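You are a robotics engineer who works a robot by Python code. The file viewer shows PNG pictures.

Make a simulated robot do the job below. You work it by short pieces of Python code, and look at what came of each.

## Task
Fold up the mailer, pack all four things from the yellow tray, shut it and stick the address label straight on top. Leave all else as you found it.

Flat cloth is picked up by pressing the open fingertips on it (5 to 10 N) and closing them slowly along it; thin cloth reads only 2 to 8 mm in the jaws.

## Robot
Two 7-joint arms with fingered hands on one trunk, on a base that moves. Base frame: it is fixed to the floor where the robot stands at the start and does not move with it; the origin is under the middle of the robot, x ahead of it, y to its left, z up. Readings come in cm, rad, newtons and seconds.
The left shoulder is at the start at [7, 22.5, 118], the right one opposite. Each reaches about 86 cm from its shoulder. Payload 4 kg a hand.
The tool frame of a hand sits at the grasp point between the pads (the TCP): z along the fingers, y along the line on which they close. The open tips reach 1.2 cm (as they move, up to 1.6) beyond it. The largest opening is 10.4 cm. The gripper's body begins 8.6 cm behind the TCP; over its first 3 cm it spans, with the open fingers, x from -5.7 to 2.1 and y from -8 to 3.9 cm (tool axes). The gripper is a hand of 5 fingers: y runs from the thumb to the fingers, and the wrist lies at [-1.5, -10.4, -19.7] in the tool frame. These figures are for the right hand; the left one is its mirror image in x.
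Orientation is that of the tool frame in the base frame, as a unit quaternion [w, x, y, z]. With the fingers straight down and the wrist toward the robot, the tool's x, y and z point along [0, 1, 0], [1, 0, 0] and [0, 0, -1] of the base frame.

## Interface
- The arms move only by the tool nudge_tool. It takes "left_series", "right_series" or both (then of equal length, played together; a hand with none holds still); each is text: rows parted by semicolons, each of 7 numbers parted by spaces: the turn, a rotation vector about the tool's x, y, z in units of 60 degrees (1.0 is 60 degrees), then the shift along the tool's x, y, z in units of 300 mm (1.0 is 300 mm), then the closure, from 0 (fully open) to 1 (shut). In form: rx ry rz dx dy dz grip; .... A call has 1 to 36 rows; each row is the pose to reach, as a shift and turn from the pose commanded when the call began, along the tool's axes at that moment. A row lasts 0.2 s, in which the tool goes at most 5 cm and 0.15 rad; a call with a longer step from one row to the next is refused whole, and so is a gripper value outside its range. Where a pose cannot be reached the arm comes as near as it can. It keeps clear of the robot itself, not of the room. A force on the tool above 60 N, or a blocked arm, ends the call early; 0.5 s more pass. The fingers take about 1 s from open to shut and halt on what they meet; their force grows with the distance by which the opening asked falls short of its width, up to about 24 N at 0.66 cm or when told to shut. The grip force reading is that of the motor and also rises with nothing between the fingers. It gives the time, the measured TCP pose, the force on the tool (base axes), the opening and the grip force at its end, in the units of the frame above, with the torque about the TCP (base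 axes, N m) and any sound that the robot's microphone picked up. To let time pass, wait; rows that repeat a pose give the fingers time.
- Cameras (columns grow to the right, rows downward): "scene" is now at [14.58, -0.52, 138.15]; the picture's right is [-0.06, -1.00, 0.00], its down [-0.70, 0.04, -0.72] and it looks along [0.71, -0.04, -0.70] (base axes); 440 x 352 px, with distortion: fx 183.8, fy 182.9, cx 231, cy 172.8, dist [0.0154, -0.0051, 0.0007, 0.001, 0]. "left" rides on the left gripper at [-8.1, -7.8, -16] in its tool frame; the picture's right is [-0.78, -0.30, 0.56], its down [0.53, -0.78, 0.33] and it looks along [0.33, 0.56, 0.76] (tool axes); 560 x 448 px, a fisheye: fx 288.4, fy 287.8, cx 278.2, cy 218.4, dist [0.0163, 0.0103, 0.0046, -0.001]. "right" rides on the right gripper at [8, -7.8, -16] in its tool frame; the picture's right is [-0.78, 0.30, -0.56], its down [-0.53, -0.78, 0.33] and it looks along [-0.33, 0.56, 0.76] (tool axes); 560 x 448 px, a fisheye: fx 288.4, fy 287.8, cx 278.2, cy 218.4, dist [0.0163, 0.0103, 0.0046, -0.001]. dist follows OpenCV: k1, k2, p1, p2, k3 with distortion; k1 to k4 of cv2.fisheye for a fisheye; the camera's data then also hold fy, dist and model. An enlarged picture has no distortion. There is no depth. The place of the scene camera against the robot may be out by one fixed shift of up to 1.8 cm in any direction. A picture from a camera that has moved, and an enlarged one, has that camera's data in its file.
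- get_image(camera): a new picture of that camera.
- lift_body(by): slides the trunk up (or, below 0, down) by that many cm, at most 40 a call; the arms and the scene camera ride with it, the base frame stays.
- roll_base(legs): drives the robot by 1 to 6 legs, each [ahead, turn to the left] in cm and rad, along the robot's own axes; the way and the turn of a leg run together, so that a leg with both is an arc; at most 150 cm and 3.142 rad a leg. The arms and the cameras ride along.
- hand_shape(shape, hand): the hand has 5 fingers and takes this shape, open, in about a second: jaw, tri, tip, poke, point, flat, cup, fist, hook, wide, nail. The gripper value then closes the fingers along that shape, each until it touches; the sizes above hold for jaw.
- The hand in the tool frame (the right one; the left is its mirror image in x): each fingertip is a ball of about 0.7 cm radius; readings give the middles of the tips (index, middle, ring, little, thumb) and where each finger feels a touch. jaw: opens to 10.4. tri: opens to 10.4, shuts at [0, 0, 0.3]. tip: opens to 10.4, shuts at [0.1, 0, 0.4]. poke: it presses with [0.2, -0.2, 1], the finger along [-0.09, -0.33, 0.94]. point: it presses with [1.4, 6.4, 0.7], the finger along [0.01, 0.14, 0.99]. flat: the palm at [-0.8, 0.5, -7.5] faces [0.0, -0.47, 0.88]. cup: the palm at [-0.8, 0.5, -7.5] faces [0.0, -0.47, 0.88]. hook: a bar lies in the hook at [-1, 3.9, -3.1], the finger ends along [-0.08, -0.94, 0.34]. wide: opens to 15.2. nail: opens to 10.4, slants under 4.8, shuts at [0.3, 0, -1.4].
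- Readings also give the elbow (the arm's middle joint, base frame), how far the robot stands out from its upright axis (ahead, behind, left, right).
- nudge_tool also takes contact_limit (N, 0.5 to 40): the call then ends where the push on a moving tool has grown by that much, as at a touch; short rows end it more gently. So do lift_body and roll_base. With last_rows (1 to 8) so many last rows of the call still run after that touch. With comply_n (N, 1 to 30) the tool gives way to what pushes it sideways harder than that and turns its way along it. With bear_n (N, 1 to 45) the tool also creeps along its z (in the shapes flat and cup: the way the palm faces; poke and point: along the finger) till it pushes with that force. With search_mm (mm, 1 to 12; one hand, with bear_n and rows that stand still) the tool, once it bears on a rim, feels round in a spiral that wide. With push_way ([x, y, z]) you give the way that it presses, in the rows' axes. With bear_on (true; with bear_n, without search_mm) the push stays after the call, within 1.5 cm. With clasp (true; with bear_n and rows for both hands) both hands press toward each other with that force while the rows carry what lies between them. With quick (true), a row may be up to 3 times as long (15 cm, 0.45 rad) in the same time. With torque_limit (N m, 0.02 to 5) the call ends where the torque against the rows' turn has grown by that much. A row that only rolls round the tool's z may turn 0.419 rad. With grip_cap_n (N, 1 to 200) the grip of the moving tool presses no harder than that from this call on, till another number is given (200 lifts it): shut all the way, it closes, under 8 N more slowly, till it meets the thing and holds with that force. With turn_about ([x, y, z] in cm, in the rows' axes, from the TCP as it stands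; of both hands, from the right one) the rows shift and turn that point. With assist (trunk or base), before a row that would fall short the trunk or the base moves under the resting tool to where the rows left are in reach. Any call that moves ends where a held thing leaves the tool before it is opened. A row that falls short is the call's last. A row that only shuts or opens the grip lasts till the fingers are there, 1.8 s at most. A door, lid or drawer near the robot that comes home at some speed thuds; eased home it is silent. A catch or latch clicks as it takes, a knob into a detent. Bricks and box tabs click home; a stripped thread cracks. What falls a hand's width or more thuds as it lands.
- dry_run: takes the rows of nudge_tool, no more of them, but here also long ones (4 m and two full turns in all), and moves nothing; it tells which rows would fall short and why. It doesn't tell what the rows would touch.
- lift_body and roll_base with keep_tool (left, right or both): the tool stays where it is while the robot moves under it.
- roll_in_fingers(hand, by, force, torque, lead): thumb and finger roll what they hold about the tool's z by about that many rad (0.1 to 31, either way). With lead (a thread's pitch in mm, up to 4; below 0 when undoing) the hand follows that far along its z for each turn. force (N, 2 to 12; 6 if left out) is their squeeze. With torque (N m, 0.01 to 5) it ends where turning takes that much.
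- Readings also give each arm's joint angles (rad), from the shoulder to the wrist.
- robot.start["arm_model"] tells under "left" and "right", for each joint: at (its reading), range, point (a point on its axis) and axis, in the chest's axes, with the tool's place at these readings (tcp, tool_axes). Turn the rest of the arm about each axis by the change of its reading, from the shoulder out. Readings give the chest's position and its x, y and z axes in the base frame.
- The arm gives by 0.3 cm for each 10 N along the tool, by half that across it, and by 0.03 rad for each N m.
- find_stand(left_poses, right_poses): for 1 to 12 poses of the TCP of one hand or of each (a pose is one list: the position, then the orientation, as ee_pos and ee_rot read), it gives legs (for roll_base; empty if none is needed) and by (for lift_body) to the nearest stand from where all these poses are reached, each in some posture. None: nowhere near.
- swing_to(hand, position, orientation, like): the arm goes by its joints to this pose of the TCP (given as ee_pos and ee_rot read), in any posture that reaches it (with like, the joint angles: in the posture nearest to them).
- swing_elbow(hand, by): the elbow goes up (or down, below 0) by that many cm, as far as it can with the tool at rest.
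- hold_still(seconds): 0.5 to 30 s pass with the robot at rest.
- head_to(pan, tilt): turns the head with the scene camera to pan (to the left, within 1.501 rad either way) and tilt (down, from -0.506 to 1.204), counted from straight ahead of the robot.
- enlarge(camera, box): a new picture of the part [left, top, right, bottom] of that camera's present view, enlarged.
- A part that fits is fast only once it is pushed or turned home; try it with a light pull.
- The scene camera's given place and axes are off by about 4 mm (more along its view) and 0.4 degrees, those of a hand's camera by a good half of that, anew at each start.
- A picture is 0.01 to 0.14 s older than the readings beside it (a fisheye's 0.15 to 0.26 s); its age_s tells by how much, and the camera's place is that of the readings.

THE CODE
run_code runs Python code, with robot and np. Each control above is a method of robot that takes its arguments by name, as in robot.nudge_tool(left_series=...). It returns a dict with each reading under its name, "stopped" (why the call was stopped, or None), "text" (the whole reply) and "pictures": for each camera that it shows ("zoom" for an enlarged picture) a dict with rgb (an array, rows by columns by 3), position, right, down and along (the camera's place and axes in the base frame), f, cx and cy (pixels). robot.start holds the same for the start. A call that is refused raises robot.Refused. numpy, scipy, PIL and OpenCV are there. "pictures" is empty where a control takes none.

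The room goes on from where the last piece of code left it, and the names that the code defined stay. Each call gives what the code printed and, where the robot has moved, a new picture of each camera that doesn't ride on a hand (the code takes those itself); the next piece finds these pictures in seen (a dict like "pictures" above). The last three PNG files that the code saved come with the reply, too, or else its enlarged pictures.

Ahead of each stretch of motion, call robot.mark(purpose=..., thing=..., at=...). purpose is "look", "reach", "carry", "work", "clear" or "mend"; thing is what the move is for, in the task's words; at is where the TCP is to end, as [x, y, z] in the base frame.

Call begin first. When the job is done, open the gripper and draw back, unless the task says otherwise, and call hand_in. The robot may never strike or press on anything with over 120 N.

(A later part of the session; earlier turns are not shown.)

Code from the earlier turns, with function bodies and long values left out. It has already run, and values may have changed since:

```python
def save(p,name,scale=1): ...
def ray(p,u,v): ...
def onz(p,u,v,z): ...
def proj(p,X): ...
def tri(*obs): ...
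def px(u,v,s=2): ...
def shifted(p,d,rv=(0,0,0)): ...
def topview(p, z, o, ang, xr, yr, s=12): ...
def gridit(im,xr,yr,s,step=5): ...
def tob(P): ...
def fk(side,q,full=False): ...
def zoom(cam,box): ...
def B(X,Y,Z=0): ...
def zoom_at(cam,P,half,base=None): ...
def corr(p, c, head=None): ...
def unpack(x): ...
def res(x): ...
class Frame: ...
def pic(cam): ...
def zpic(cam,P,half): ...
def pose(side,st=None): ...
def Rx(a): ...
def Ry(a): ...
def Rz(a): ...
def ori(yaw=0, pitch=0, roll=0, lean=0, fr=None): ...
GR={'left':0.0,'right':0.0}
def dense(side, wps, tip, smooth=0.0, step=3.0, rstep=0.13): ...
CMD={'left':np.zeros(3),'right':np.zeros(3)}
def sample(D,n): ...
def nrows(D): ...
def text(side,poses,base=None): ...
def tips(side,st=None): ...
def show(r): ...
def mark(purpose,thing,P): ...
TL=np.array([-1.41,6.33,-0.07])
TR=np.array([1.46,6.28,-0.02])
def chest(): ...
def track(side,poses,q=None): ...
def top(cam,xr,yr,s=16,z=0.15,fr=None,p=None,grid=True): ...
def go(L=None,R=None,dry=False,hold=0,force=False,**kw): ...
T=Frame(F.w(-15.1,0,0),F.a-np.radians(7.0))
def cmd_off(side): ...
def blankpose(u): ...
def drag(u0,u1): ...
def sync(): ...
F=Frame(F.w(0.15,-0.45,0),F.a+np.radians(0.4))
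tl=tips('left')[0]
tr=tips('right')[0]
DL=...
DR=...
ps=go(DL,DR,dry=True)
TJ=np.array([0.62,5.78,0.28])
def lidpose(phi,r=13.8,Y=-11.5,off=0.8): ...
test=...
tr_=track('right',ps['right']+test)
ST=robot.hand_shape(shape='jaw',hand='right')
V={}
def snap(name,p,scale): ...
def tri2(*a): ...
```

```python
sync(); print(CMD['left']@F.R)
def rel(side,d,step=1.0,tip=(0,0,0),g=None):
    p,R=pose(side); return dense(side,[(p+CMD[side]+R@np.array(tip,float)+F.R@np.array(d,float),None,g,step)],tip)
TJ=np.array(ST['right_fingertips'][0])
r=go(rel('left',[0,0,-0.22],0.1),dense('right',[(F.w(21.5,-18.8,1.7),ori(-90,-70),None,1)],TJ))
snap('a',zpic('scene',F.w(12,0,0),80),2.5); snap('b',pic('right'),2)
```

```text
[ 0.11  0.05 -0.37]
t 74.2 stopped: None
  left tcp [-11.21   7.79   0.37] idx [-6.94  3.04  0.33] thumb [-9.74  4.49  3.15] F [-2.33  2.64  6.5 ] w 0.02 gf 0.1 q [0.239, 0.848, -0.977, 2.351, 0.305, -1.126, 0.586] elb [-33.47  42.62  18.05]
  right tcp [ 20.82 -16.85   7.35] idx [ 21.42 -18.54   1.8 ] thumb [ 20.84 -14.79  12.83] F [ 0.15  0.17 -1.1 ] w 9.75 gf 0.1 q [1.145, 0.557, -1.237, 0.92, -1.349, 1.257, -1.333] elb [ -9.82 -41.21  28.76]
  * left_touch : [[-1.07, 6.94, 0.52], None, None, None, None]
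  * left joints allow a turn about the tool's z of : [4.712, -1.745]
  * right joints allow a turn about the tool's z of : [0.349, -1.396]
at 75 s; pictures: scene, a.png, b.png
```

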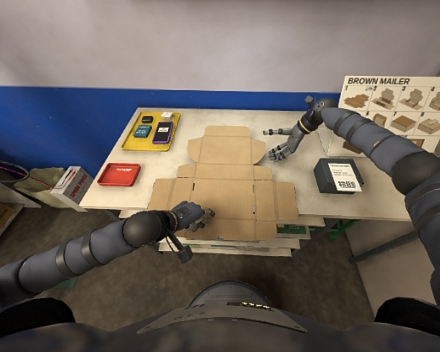

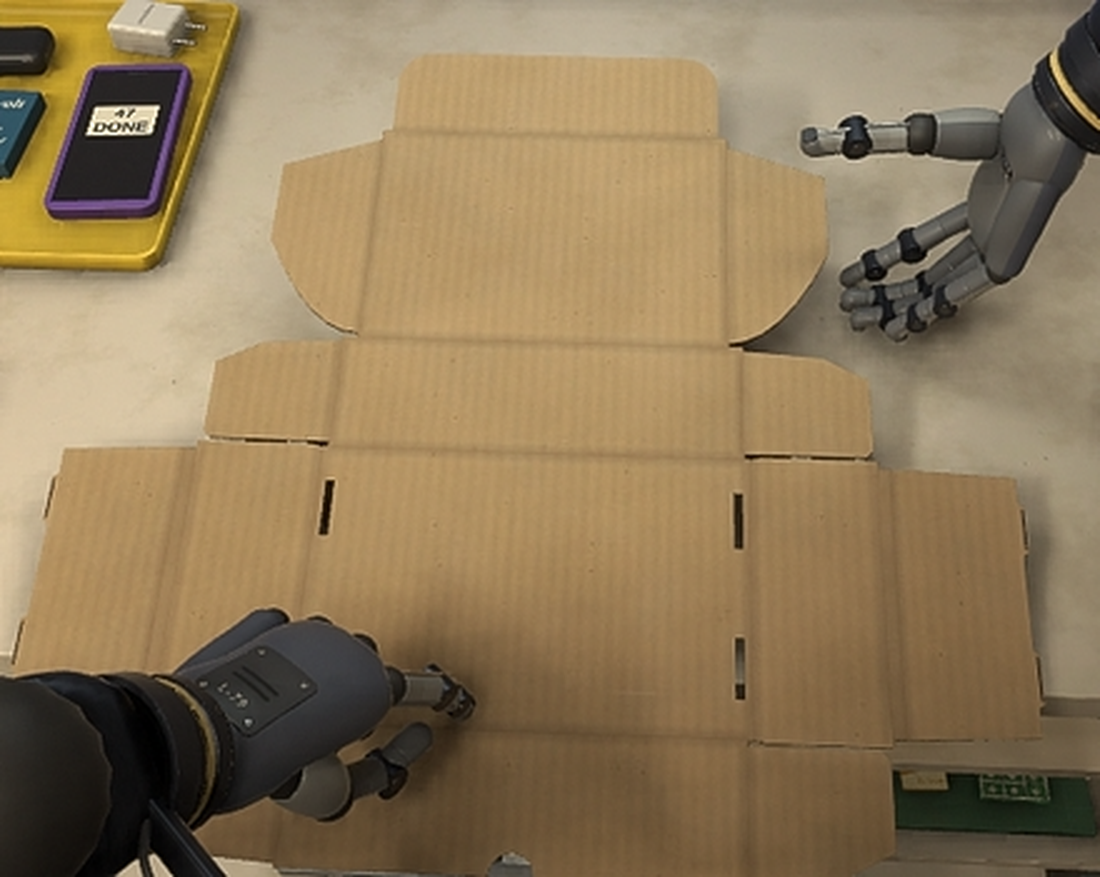

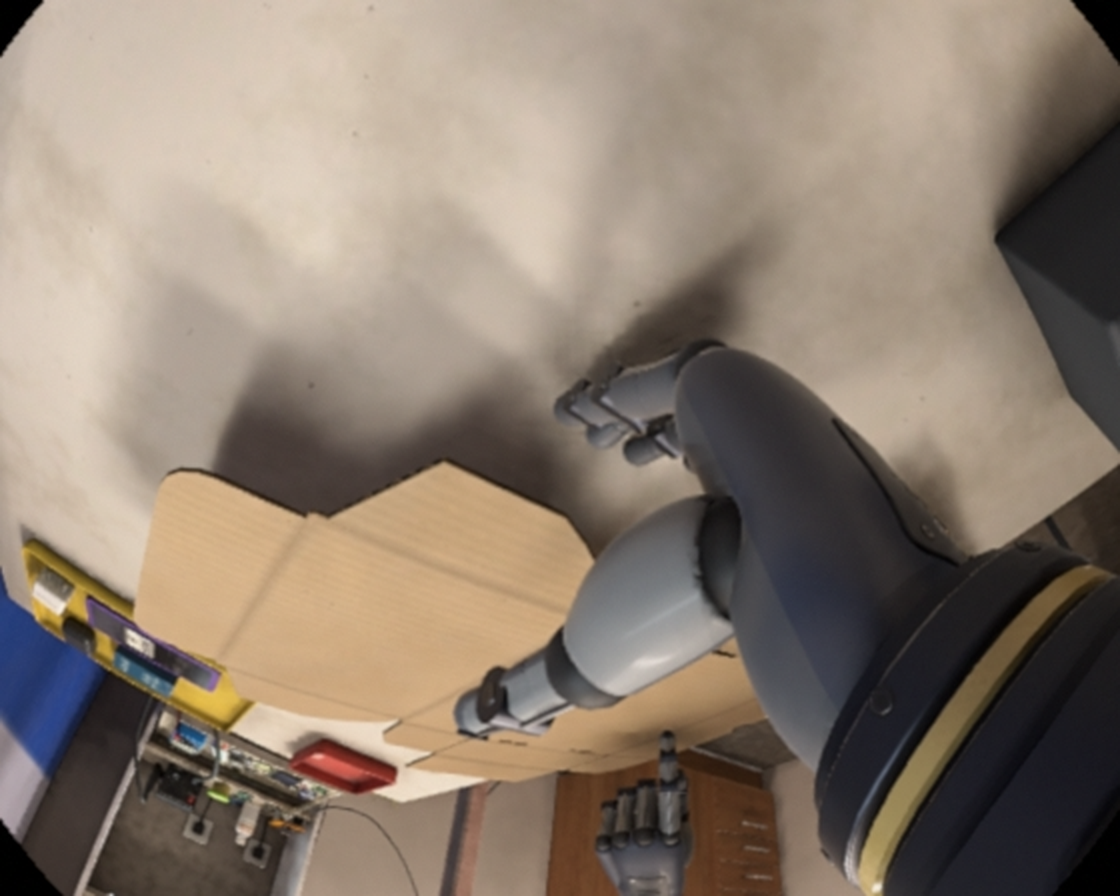

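```python
mark('reach','mailer lid',F.w(21,-11,7.8))
r=go(R=dense('right',[(F.w(21.3,-15,2.0),ori(-90,-74),None,2),(F.w(21.2,-11,2.6),ori(-90,-76),None,2)],TJ))
sync()
mark('reach','mailer floor',F.w(-1.8,3,0.9))
r=go(dense('left',[(F.w(-6.8,3,1.4),None,None,0.4),(F.w(-5.5,3,2.6),None,None,1.5),(F.w(-2.2,3,2.6),ori(-25,0),None,1.5),(F.w(-1.8,3,1.1),None,None,0.8)],TL,smooth=0.3))
r=go(rel('left',[0,0,-0.2],0.2),bear_n=10,bear_on=True,hold=3)
snap('a',zpic('scene',F.w(8,0,0),80),2.5); snap('b',pic('right'),2)
```

```text
t 76.4 stopped: None
  left tcp [-11.22   7.8    0.32] idx [-6.81  3.08  0.34] thumb [-9.75  4.51  3.1 ] F [-0.66  2.33  6.6 ] w 9.62 gf 0.0 q [0.243, 0.848, -0.977, 2.354, 0.309, -1.134, 0.586] elb [-32.9   42.81  17.7 ]
  right tcp [ 20.32 -10.05   8.29] idx [ 20.97 -11.18   2.61] thumb [20.31 -8.55 13.94] F [-0.48 -0.7   0.2 ] w 9.75 gf 0.0 q [1.14, 0.49, -1.255, 0.969, -1.293, 1.169, -1.271] elb [ -9.31 -39.15  27.82]
  * left_touch : [[-1.05, 6.96, 0.53], None, None, None, None]
  * right joints allow a turn about the tool's z of : [0.524, -1.396]
t 79.0 stopped: None
  left tcp [-6.84  7.1   1.32] idx [-1.81  3.28  1.37] thumb [-4.81  4.1   4.08] F [-3.11  2.42  8.4 ] w 9.62 gf 0.1 q [0.325, 0.73, -0.949, 2.274, 0.293, -1.269, 0.693] elb [-30.46  39.79  15.88]
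  right tcp [ 20.35 -10.02   8.3 ] idx [ 21.05 -11.15   2.71] thumb [20.34 -8.53 13.96] F [ 0.36 -0.19 -1.6 ] w 9.65 gf 0.1 q [1.136, 0.487, -1.253, 0.96, -1.292, 1.169, -1.278] elb [ -9.35 -38.9   28.05]
  * left_touch : [[-0.98, 6.78, 0.51], None, None, None, None]
  * right_touch : [[0.71, 2.81, -5.8], None, None, [-4.3, 4.25, -3.24], None]
  * left joints allow a turn about the tool's z of : [4.189, -1.396]
t 80.3 stopped: None
  left tcp [-6.67  7.    1.12] idx [-1.66  3.21  1.06] thumb [-4.65  4.02  3.91] F [-3.04  3.54  9.  ] w 0.01 gf 0.0 q [0.318, 0.731, -0.949, 2.271, 0.283, -1.258, 0.696] elb [-30.36  40.1   15.94]
  right tcp [ 20.36 -10.04   8.31] idx [ 20.97 -11.34   2.35] thumb [20.3  -8.43 14.09] F [ 0.9  -0.12 -2.1 ] w 9.5 gf 0.0 q [1.136, 0.487, -1.251, 0.962, -1.292, 1.169, -1.278] elb [ -9.16 -38.87  28.08]
  * left_mean force : [-3.67, 2.01, 9.31]
  * left_still pressing with : 10
  * left_touch : [[-1.07, 6.8, 0.59], None, None, None, None]
  * right_mean force : [0.62, -0.45, -2.08]
  * right_touch : [[0.75, 3.17, -5.35], None, None, [-4.31, 4.7, -2.78], None]
  * left joints allow a turn about the tool's z of : [4.189, -1.396]
at 81 s; pictures: scene, a.png, b.png
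```

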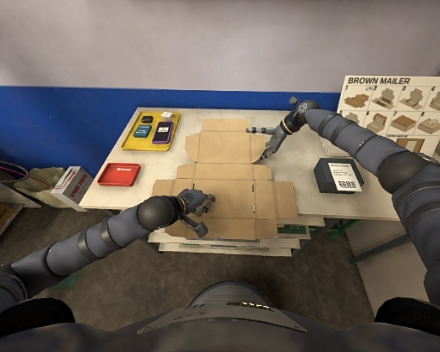

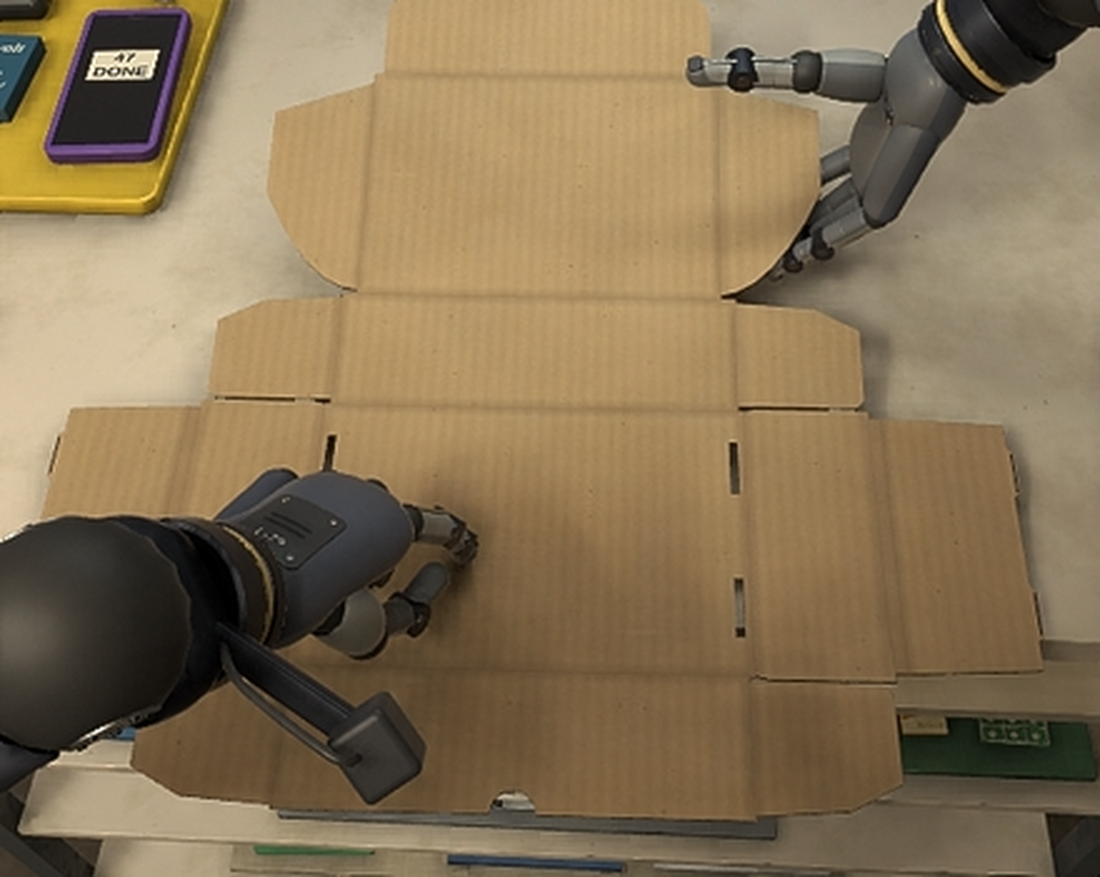

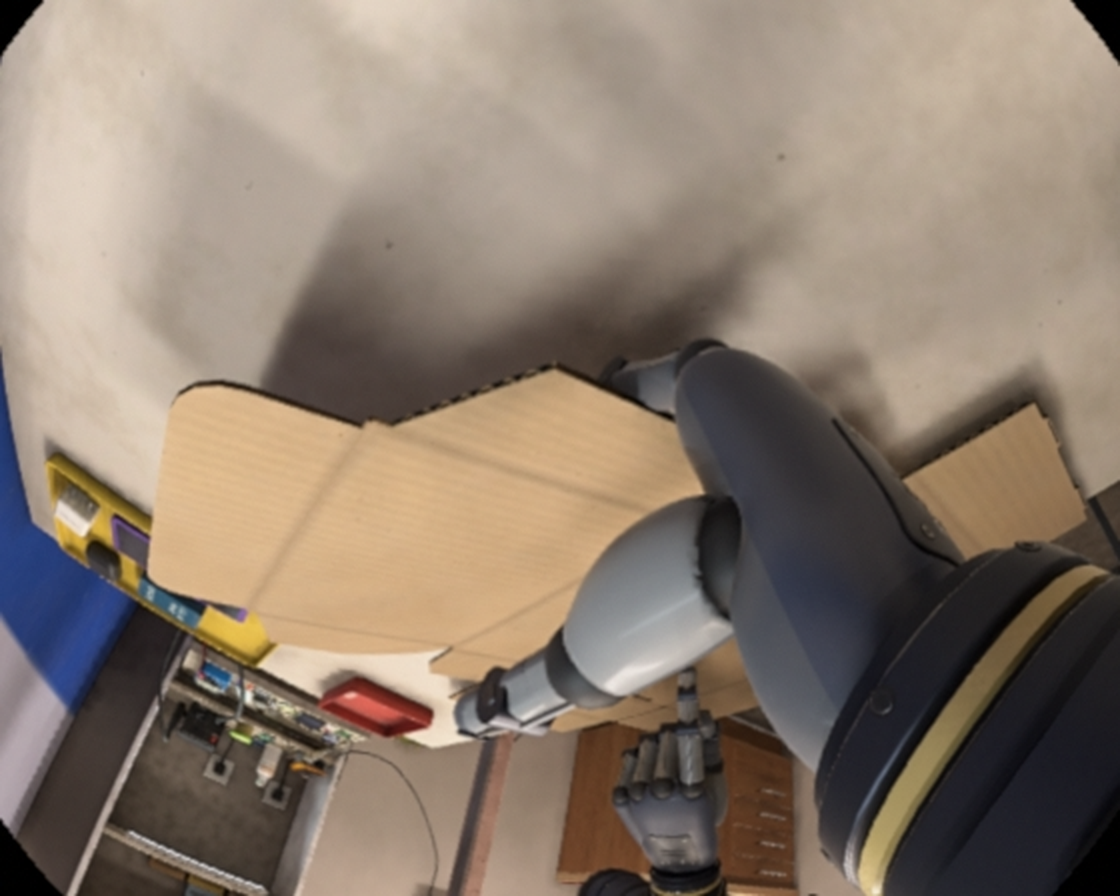

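```python
mark('work','mailer back wall',lidpose(40))
r=go(rel('left',[0,0,0],0.2),bear_n=18,bear_on=True,hold=4)
print(r['left_fingertips'][0],r['right_fingertips'])
snap('a',zpic('scene',F.w(8,0,0),80),2.5); snap('b',pic('right'),2)
```

```text
t 82.5 stopped: None
  left tcp [-6.62  6.9   0.87] idx [-1.44  3.1   1.04] thumb [-4.62  3.93  3.69] F [-4.11  5.86 16.2 ] w 9.6 gf 0.0 q [0.305, 0.73, -0.953, 2.264, 0.255, -1.237, 0.702] elb [-30.86  39.79  15.96]
  right tcp [ 20.29 -10.04   8.33] idx [ 20.96 -11.27   2.5 ] thumb [20.2  -8.56 13.94] F [ 1.43 -1.28 -4.5 ] w 9.76 gf 0.1 q [1.136, 0.489, -1.251, 0.962, -1.293, 1.168, -1.281] elb [ -9.27 -39.1   27.77]
  * left_mean force : [-4.83, 3.09, 13.42]
  * left_still pressing with : 18
  * left_touch : [[-1.18, 6.74, 0.51], None, None, None, None]
  * right_mean force : [0.76, -0.78, -2.93]
  * right_touch : [None, None, None, [-4.33, 4.44, -2.33], None]
  * left joints allow a turn about the tool's z of : [4.189, -1.396]
[-1.26, 6.3, -0.04] [[0.61, 5.96, 0.23], [-1.13, 5.9, 0.37], [-2.67, 5.82, -0.05], [-4.1, 5.18, -1.71], [-0.04, -5.8, 0.07]]
at 83 s; pictures: scene, a.png, b.png
```

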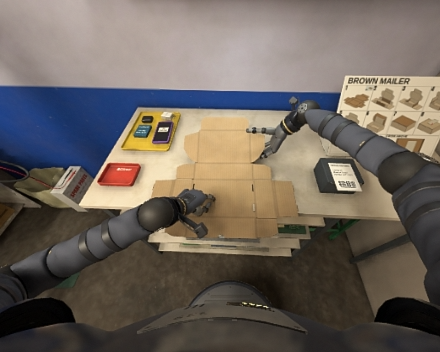

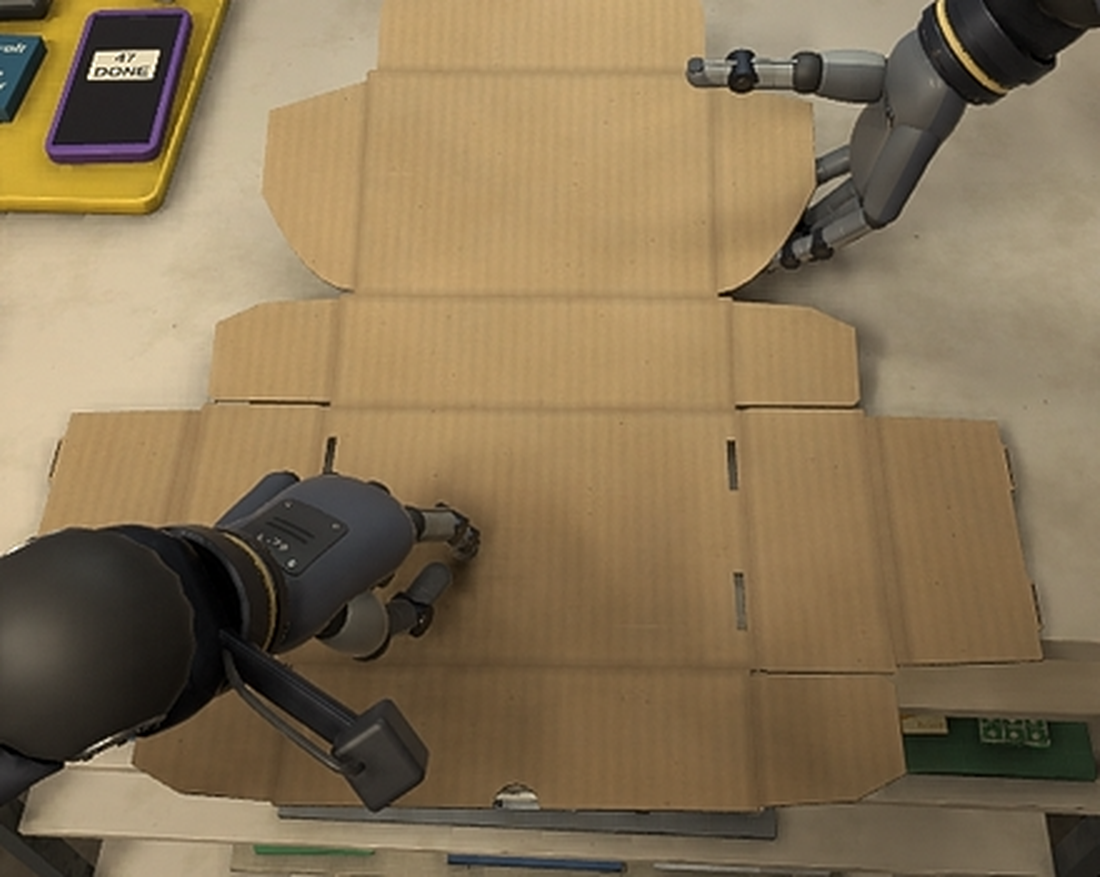

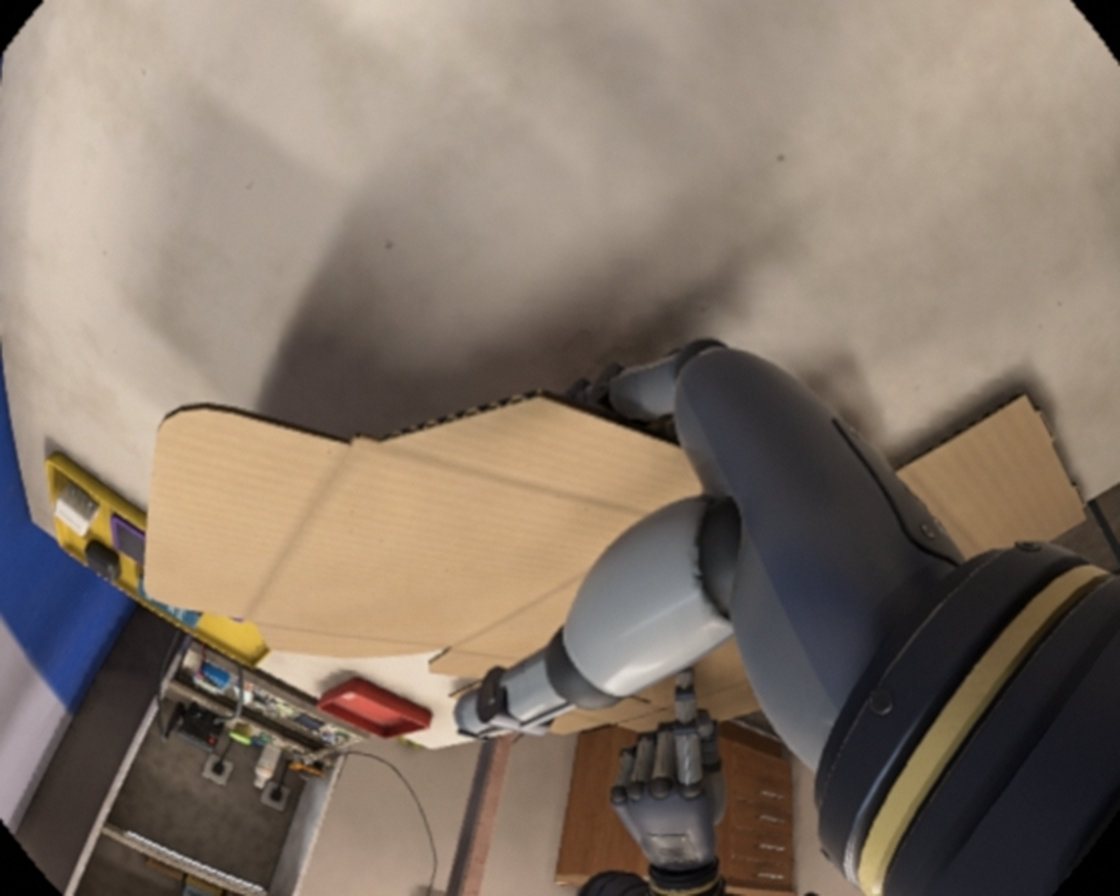

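```python
print('side flap rear',tri2(('a',996,421),('b',1024,396)),'dust far',tri2(('a',812,103),('b',540,391)),'lid corner',tri2(('a',714,71),('b',353,438)))
print('left lid crease',tri2(('a',351,291),('b',446,649)),'left ear',tri2(('a',219,322),('b',431,662)))
print(tips('right'))
snap('c',pic('left'),2)
```

```text
side flap rear (array([  7.18, -25.45,   1.09]), [0.02, 0.02]) dust far (array([ 24.55, -15.55,   8.46]), [0.04, 0.04]) lid corner (array([27.59, -9.84,  8.28]), [0.14, 0.14])
left lid crease (array([13.86, 11.05,  3.1 ]), [0.19, 0.19]) left ear (array([12.07, 18.46,  1.64]), [0.2, 0.2])
[[ 20.96 -11.27   2.5 ]
 [ 19.22 -11.12   2.51]
 [ 17.68 -11.51   2.67]
 [ 16.24 -12.96   3.68]
 [ 20.2   -8.56  13.94]]
at 85 s; pictures: c.png
```

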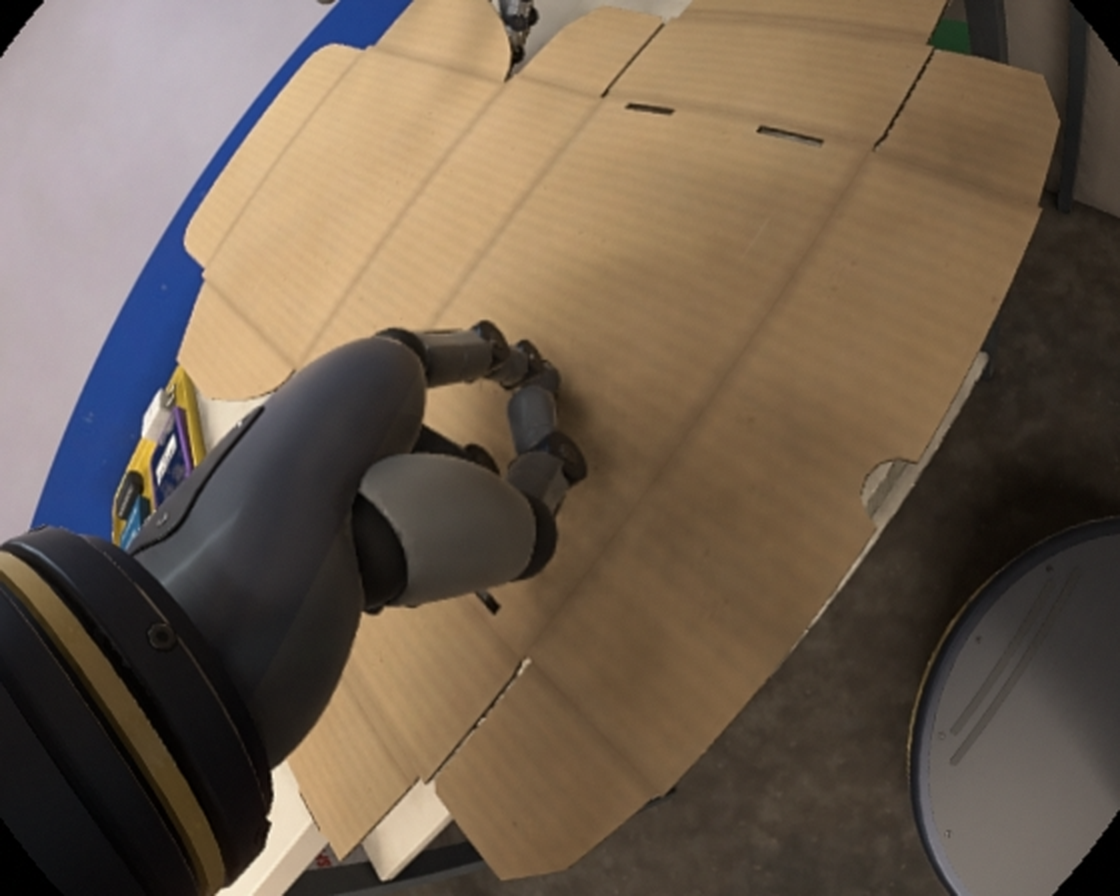

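```python
sync(); print(CMD['left']@F.R)
mark('mend','mailer floor',F.w(2,2,0.9))
TJ=np.array([0.62,5.78,0.28])
DL=dense('left',[(F.w(-1.8,3,2.2),None,None,0.5),(F.w(-1.0,2.7,3.4),None,None,1),(F.w(1.7,2,3.4),ori(-20,12),None,1.2),(F.w(1.9,2,0.75),None,None,0.6)],TL,smooth=0.3)
DR=dense('right',[(F.w(22.5,-12,4.2),ori(-90,-84,lean=20),None,1)],TJ)
r=go(DL,DR)
r=go(rel('left',[0,0,0],0.2),bear_n=15,bear_on=True,hold=4)
print(r['left_fingertips'][0],r['right_fingertips'])
snap('a',zpic('scene',F.w(8,0,0),80),2.5); snap('b',pic('right'),2); snap('c',pic('left'),2)
```

```text
[-0.05  0.01 -0.98]
t 90.6 stopped: None
  left tcp [-3.52  5.61 -0.36] idx [2.01 2.16 1.03] thumb [-1.77  3.01  2.94] F [-1.46  1.19  7.6 ] w 0.02 gf 0.1 q [0.225, 0.667, -0.944, 2.185, 0.005, -1.091, 0.799] elb [-32.15  37.79  14.16]
  right tcp [ 19.99 -11.73   9.28] idx [ 22.49 -12.08   4.09] thumb [ 17.99 -11.06  14.82] F [ 1.41 -0.97 -3.8 ] w 9.7 gf 0.1 q [0.97, 0.635, -1.129, 1.182, -1.276, 0.89, -1.538] elb [-13.27 -43.31  25.34]
  * left_touch : [[-1.34, 6.44, 0.31], None, None, None, None]
  * right_touch : [[0.79, 3.71, -3.4], None, None, None, None]
  * left joints allow a turn about the tool's z of : [4.887, -1.571]
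  * right joints allow a turn about the tool's z of : [0.873, -1.047]
t 92.2 stopped: None
  left tcp [-3.18  5.34 -0.62] idx [2.15 1.87 0.6 ] thumb [-1.48  2.76  2.72] F [-3.23  2.76 13.5 ] w 0.02 gf 0.1 q [0.216, 0.661, -0.941, 2.169, -0.016, -1.066, 0.806] elb [-32.46  37.88  13.79]
  right tcp [ 19.91 -11.65   9.23] idx [ 22.55 -12.06   3.78] thumb [ 17.9  -10.96  14.77] F [-0.27 -0.66 -1.1 ] w 9.51 gf 0.0 q [0.97, 0.637, -1.131, 1.183, -1.278, 0.89, -1.536] elb [-13.27 -43.31  25.34]
  * left_mean force : [-2.33, 1.69, 11.0]
  * left_still pressing with : 15
  * left_touch : [[-1.44, 6.21, 0.34], None, None, None, None]
  * right_mean force : [0.24, -0.44, -1.99]
  * right_touch : [[0.79, 4.16, -3.3], None, None, None, None]
  * left joints allow a turn about the tool's z of : [4.887, -1.571]
[-1.41, 6.32, 0.07] [[0.65, 6.03, 0.22], [-1.13, 5.9, 0.37], [-2.67, 5.82, -0.05], [-4.22, 5.6, -1.74], [-0.02, -5.93, 0.07]]
at 93 s; pictures: scene, a.png, b.png, c.png
```

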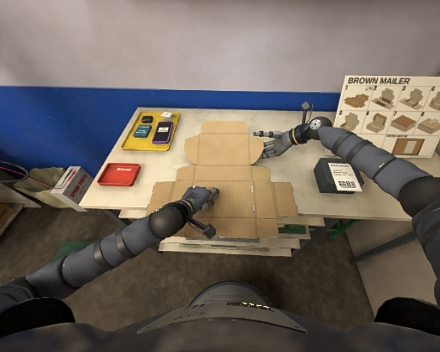

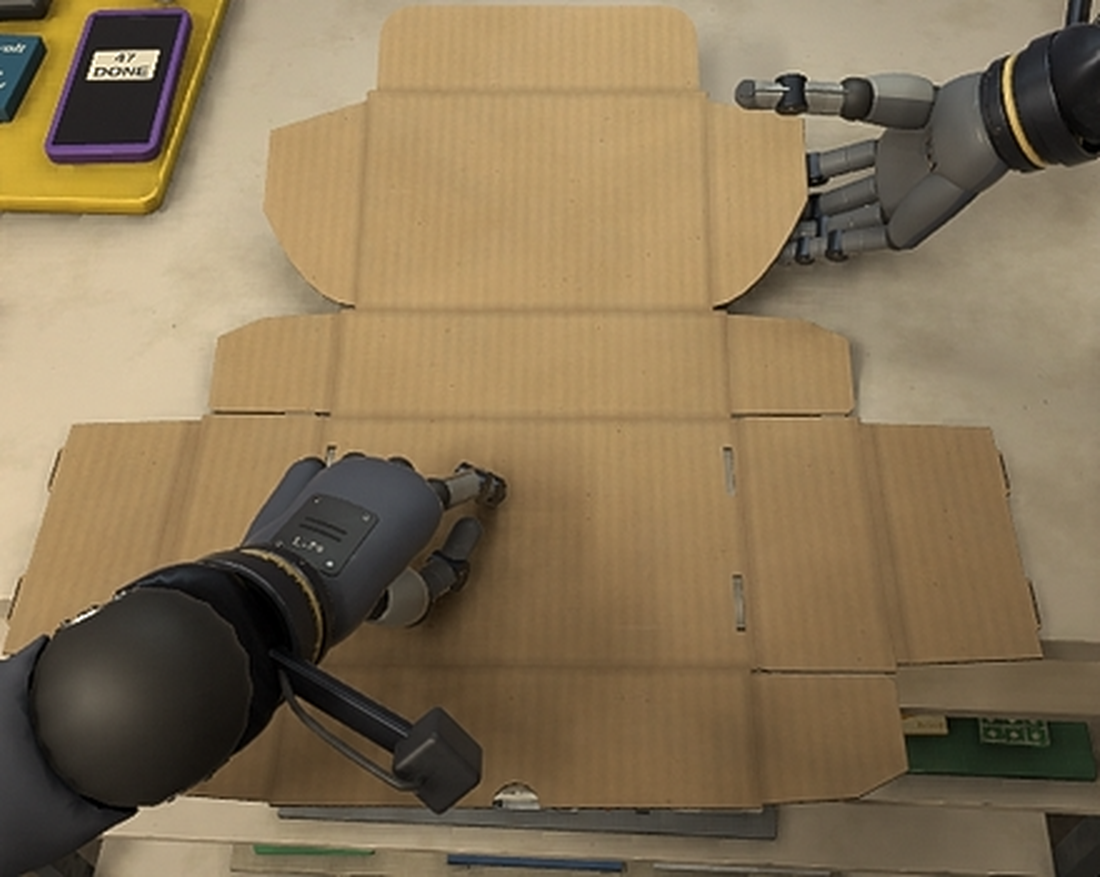

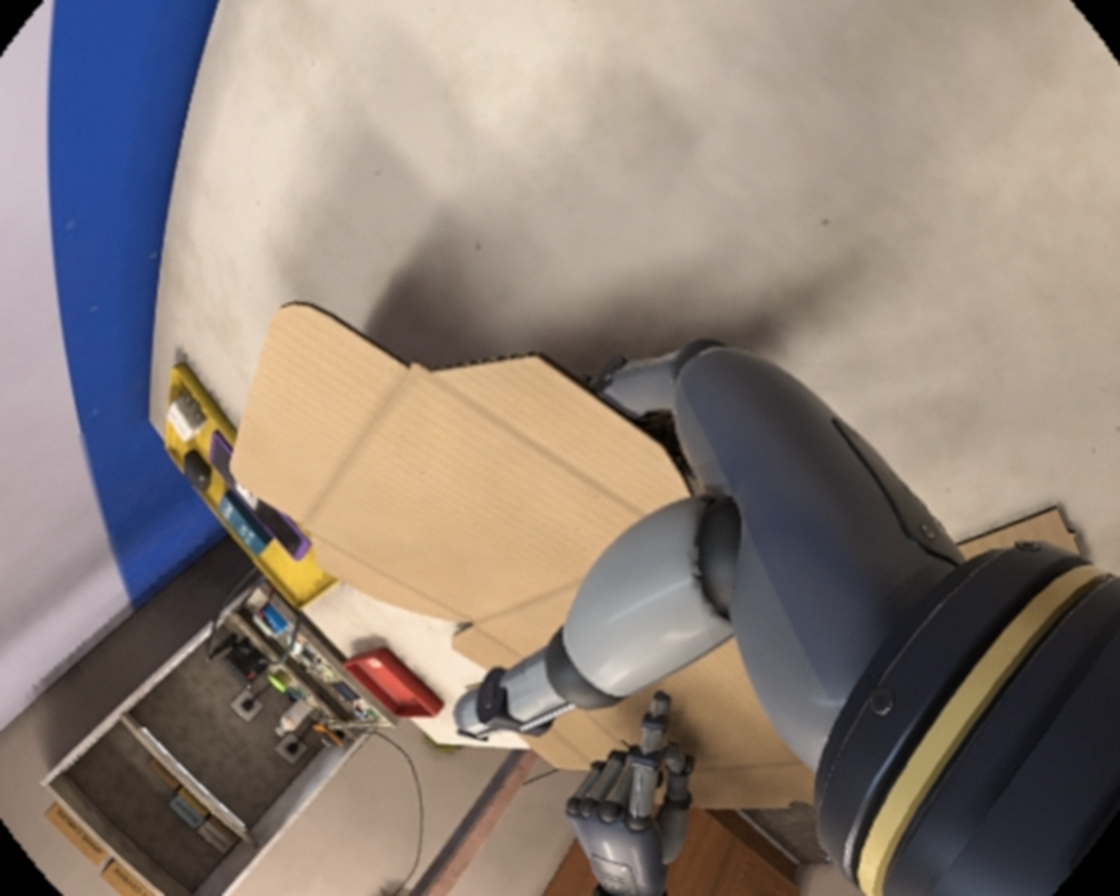

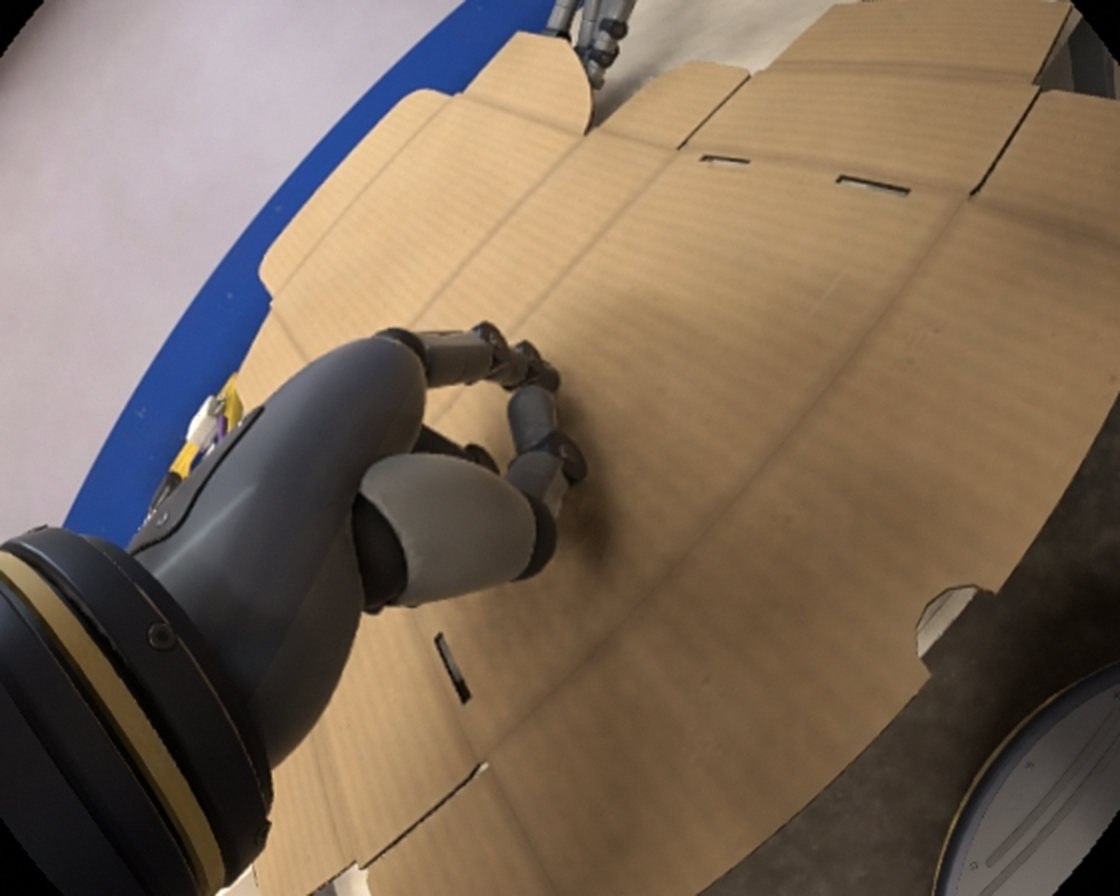

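```python
def fitF(lst):
    A=[];Bw=[]
    for n,u,v,b in lst:
        z=b[2] if len(b)>2 else 0.15
        Bw.append(onz(V[n][0],*px(u,v,V[n][1]),85+z)[:2]); A.append(b[:2])
    A=np.array(A,float);Bw=np.array(Bw); a=A-A.mean(0); b=Bw-Bw.mean(0)
    th=np.arctan2((a[:,0]*b[:,1]-a[:,1]*b[:,0]).sum(),(a*b).sum()); R2=np.array([[np.cos(th),-np.sin(th)],[np.sin(th),np.cos(th)]])
    c=Bw.mean(0)-R2@A.mean(0); G=Frame([c[0],c[1],85.0],th)
    print('in F',F.b(G.c),'dang',round(np.degrees(th-F.a),2),'in T',T.b(G.c),round(np.degrees(th-T.a),2),'res',np.abs(a@R2.T-b).max().round(2)); return G
G1=fitF([('a',752,670,(-7.59,-11.31)),('a',731,414,(7.57,-11.3)),('a',331,412,(7.58,11.28)),('a',1042,656,(-6.95,-25.65)),('a',990,429,(6.69,-25.64))])
G2=fitF([('c',973,194,(-7.59,-11.31)),('c',680,148,(7.57,-11.3)),('c',485,763,(-7.56,11.33))])
F=G1; t0=tips('right')[0]; print(t0)
def lidpose(phi,Y=-12.3,off=1.6,r2=8.6,bend=4):
    a=np.radians(phi); b=np.radians(phi+bend)
    return F.w(7.5+6.75*np.cos(a)+r2*np.cos(b)+off*np.sin(b),Y,0.1+6.75*np.sin(a)+r2*np.sin(b)-off*np.cos(b))
print(F.b(lidpose(17)))
def sweep(phis,leans,step=1.6): return dense('right',[(lidpose(p),ori(-90,-86,lean=l),None,step) for p,l in zip(phis,leans)],TJ,rstep=0.1)
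ps=go(R=sweep([25,35,45,55,65,75,85,95,105,115],[27,36,45,54,62,70,78,85,92,98]),dry=True)
mark('work','mailer back wall',lidpose(60))
r=go(R=sweep([25,35,45,52,60],[27,36,45,51,58]),hold=2)
snap('a',zpic('scene',F.w(8,0,5),80),2.5); snap('c',pic('left'),2)
```

```text
in F [-0.06  0.09  0.  ] dang 1.6 in T [4.98 1.5  0.  ] 2.0 res 0.09
in F [-0.19 -0.18  0.  ] dang 1.72 in T [4.86 1.23 0.  ] 2.12 res 0.12
[ 22.27 -12.77   3.78]
[ 22.56 -12.3    3.66]
18 rows: right hand would fall short: row 17, 18 (row 17: joint 7 at its end (1 is at the shoulder); short by 0.7 cm and 0.035 rad; another posture of the arm reaches the last pose; with assist the robot looks for a place from which the rows are in reach)
  end right q [-0.29 -0.05  0.23  1.99 -1.52  1.08 -3.  ] elb [-45.43 -24.26   7.94] wr [-15.21 -31.15   9.95] maxerr 0.5655826716761677
t 98.2 stopped: None
  left tcp [-2.95  5.31 -0.6 ] idx [2.27 1.72 0.51] thumb [-1.33  2.7   2.76] F [-1.27  2.53 14.4 ] w 0.02 gf 0.2 q [0.213, 0.661, -0.941, 2.169, -0.023, -1.061, 0.81] elb [-31.61  38.95  14.09]
  right tcp [ 10.97 -12.33  15.64] idx [ 15.51 -12.23  13.37] thumb [  6.01 -11.78  18.74] F [ 1.55 -0.02 -0.2 ] w 9.43 gf 0.0 q [0.688, 0.942, -1.026, 1.796, -1.489, 0.318, -1.766] elb [-23.48 -50.63  24.71]
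  * left_mean force : [-2.66, 2.64, 15.55]
  * left_still pressing with : 15
  * left_touch : [[-1.42, 6.22, 0.34], None, None, None, None]
  * right_mean force : [1.36, 0.36, -1.03]
  * right_touch : [[0.66, 3.71, -3.58], None, None, None, None]
  * right joints allow a turn about the tool's z of : [2.618, -0.175]
at 99 s; pictures: scene, a.png, c.png
```

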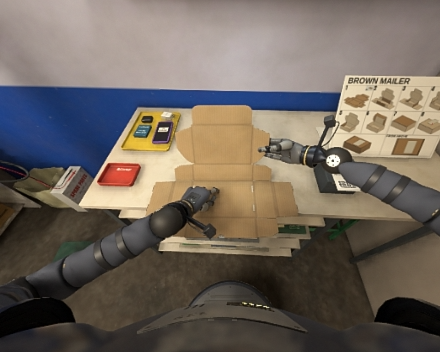

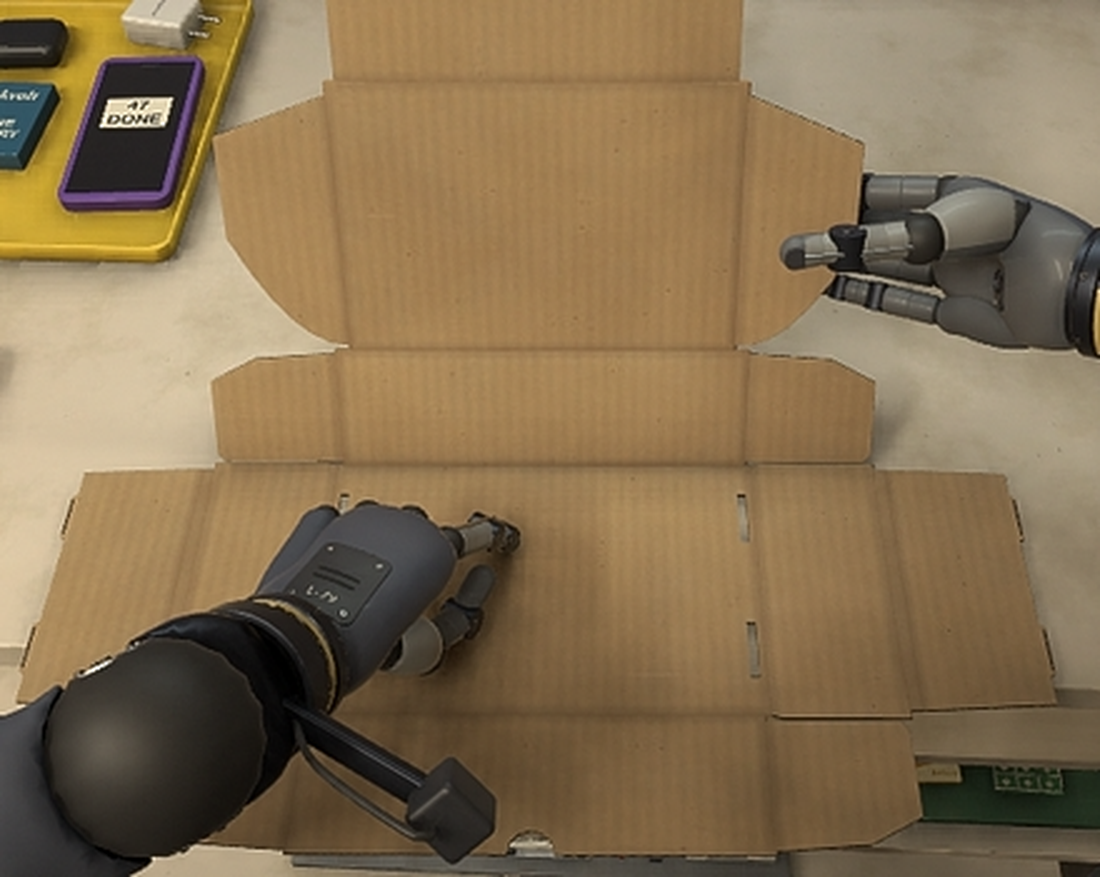

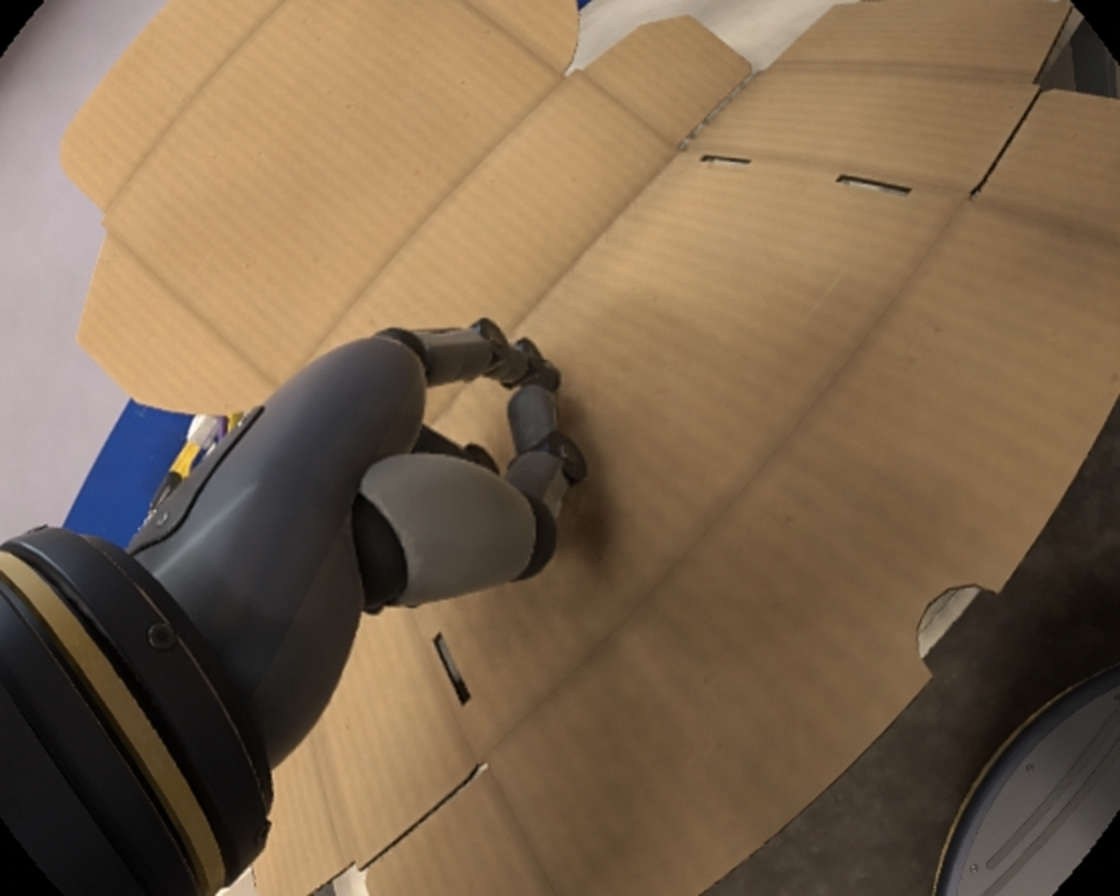

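```python
mark('work','mailer back wall',lidpose(104))
r=go(R=sweep([70,80,90,97,104],[67,75,82,86,88]),hold=3)
snap('b',pic('left'),2)
r=go(R=sweep([97,90,80,70],[86,82,75,67]))
snap('a',zpic('scene',F.w(8,0,8),90),2.5); snap('c',pic('left'),2)
```

```text
t 101.7 stopped: None
  left tcp [-2.93  5.26 -0.6 ] idx [2.23 1.82 0.75] thumb [-1.31  2.66  2.77] F [-1.59  3.24 15.3 ] w 0.02 gf 0.0 q [0.213, 0.66, -0.941, 2.168, -0.023, -1.056, 0.81] elb [-31.61  38.95  14.09]
  right tcp [ -1.28 -12.13  14.91] idx [  4.64 -12.21  15.36] thumb [ -7.31 -11.65  15.11] F [ 2.7  -1.48 -1.3 ] w 9.56 gf 0.1 q [-0.199, 0.639, -0.257, 2.051, -1.23, 0.379, -2.908] elb [-41.01 -44.44  13.53]
  * left_mean force : [-2.58, 2.21, 15.53]
  * left_still pressing with : 15
  * left_touch : [[-1.55, 6.17, 0.39], None, None, None, None]
  * right_mean force : [1.87, -0.05, -0.4]
  * right_touch : [None, None, None, [-4.37, 5.24, -2.39], None]
  * right joints allow a turn about the tool's z of : [0.0, 0.0]
t 104.9 stopped: None
  left tcp [-2.93  5.24 -0.6 ] idx [2.27 1.66 0.75] thumb [-1.31  2.62  2.75] F [-2.2   2.17 14.4 ] w 9.59 gf 0.1 q [0.215, 0.66, -0.941, 2.166, -0.017, -1.058, 0.806] elb [-31.47  38.88  13.89]
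  right tcp [  8.25 -12.29  15.91] idx [ 13.91 -12.32  14.13] thumb [  2.71 -11.86  18.34] F [-0.66 -0.13 -0.4 ] w 9.57 gf 0.1 q [0.351, 0.848, -0.658, 1.874, -1.602, 0.377, -1.946] elb [-28.4  -48.93  19.25]
  * left_still pressing with : 15
  * left_touch : [[-1.34, 6.17, 0.33], None, None, None, None]
  * right_touch : [[0.82, 3.5, -3.98], None, None, None, None]
  * right joints allow a turn about the tool's z of : [6.283, -0.175]
at 106 s; pictures: scene, b.png, a.png, c.png
```

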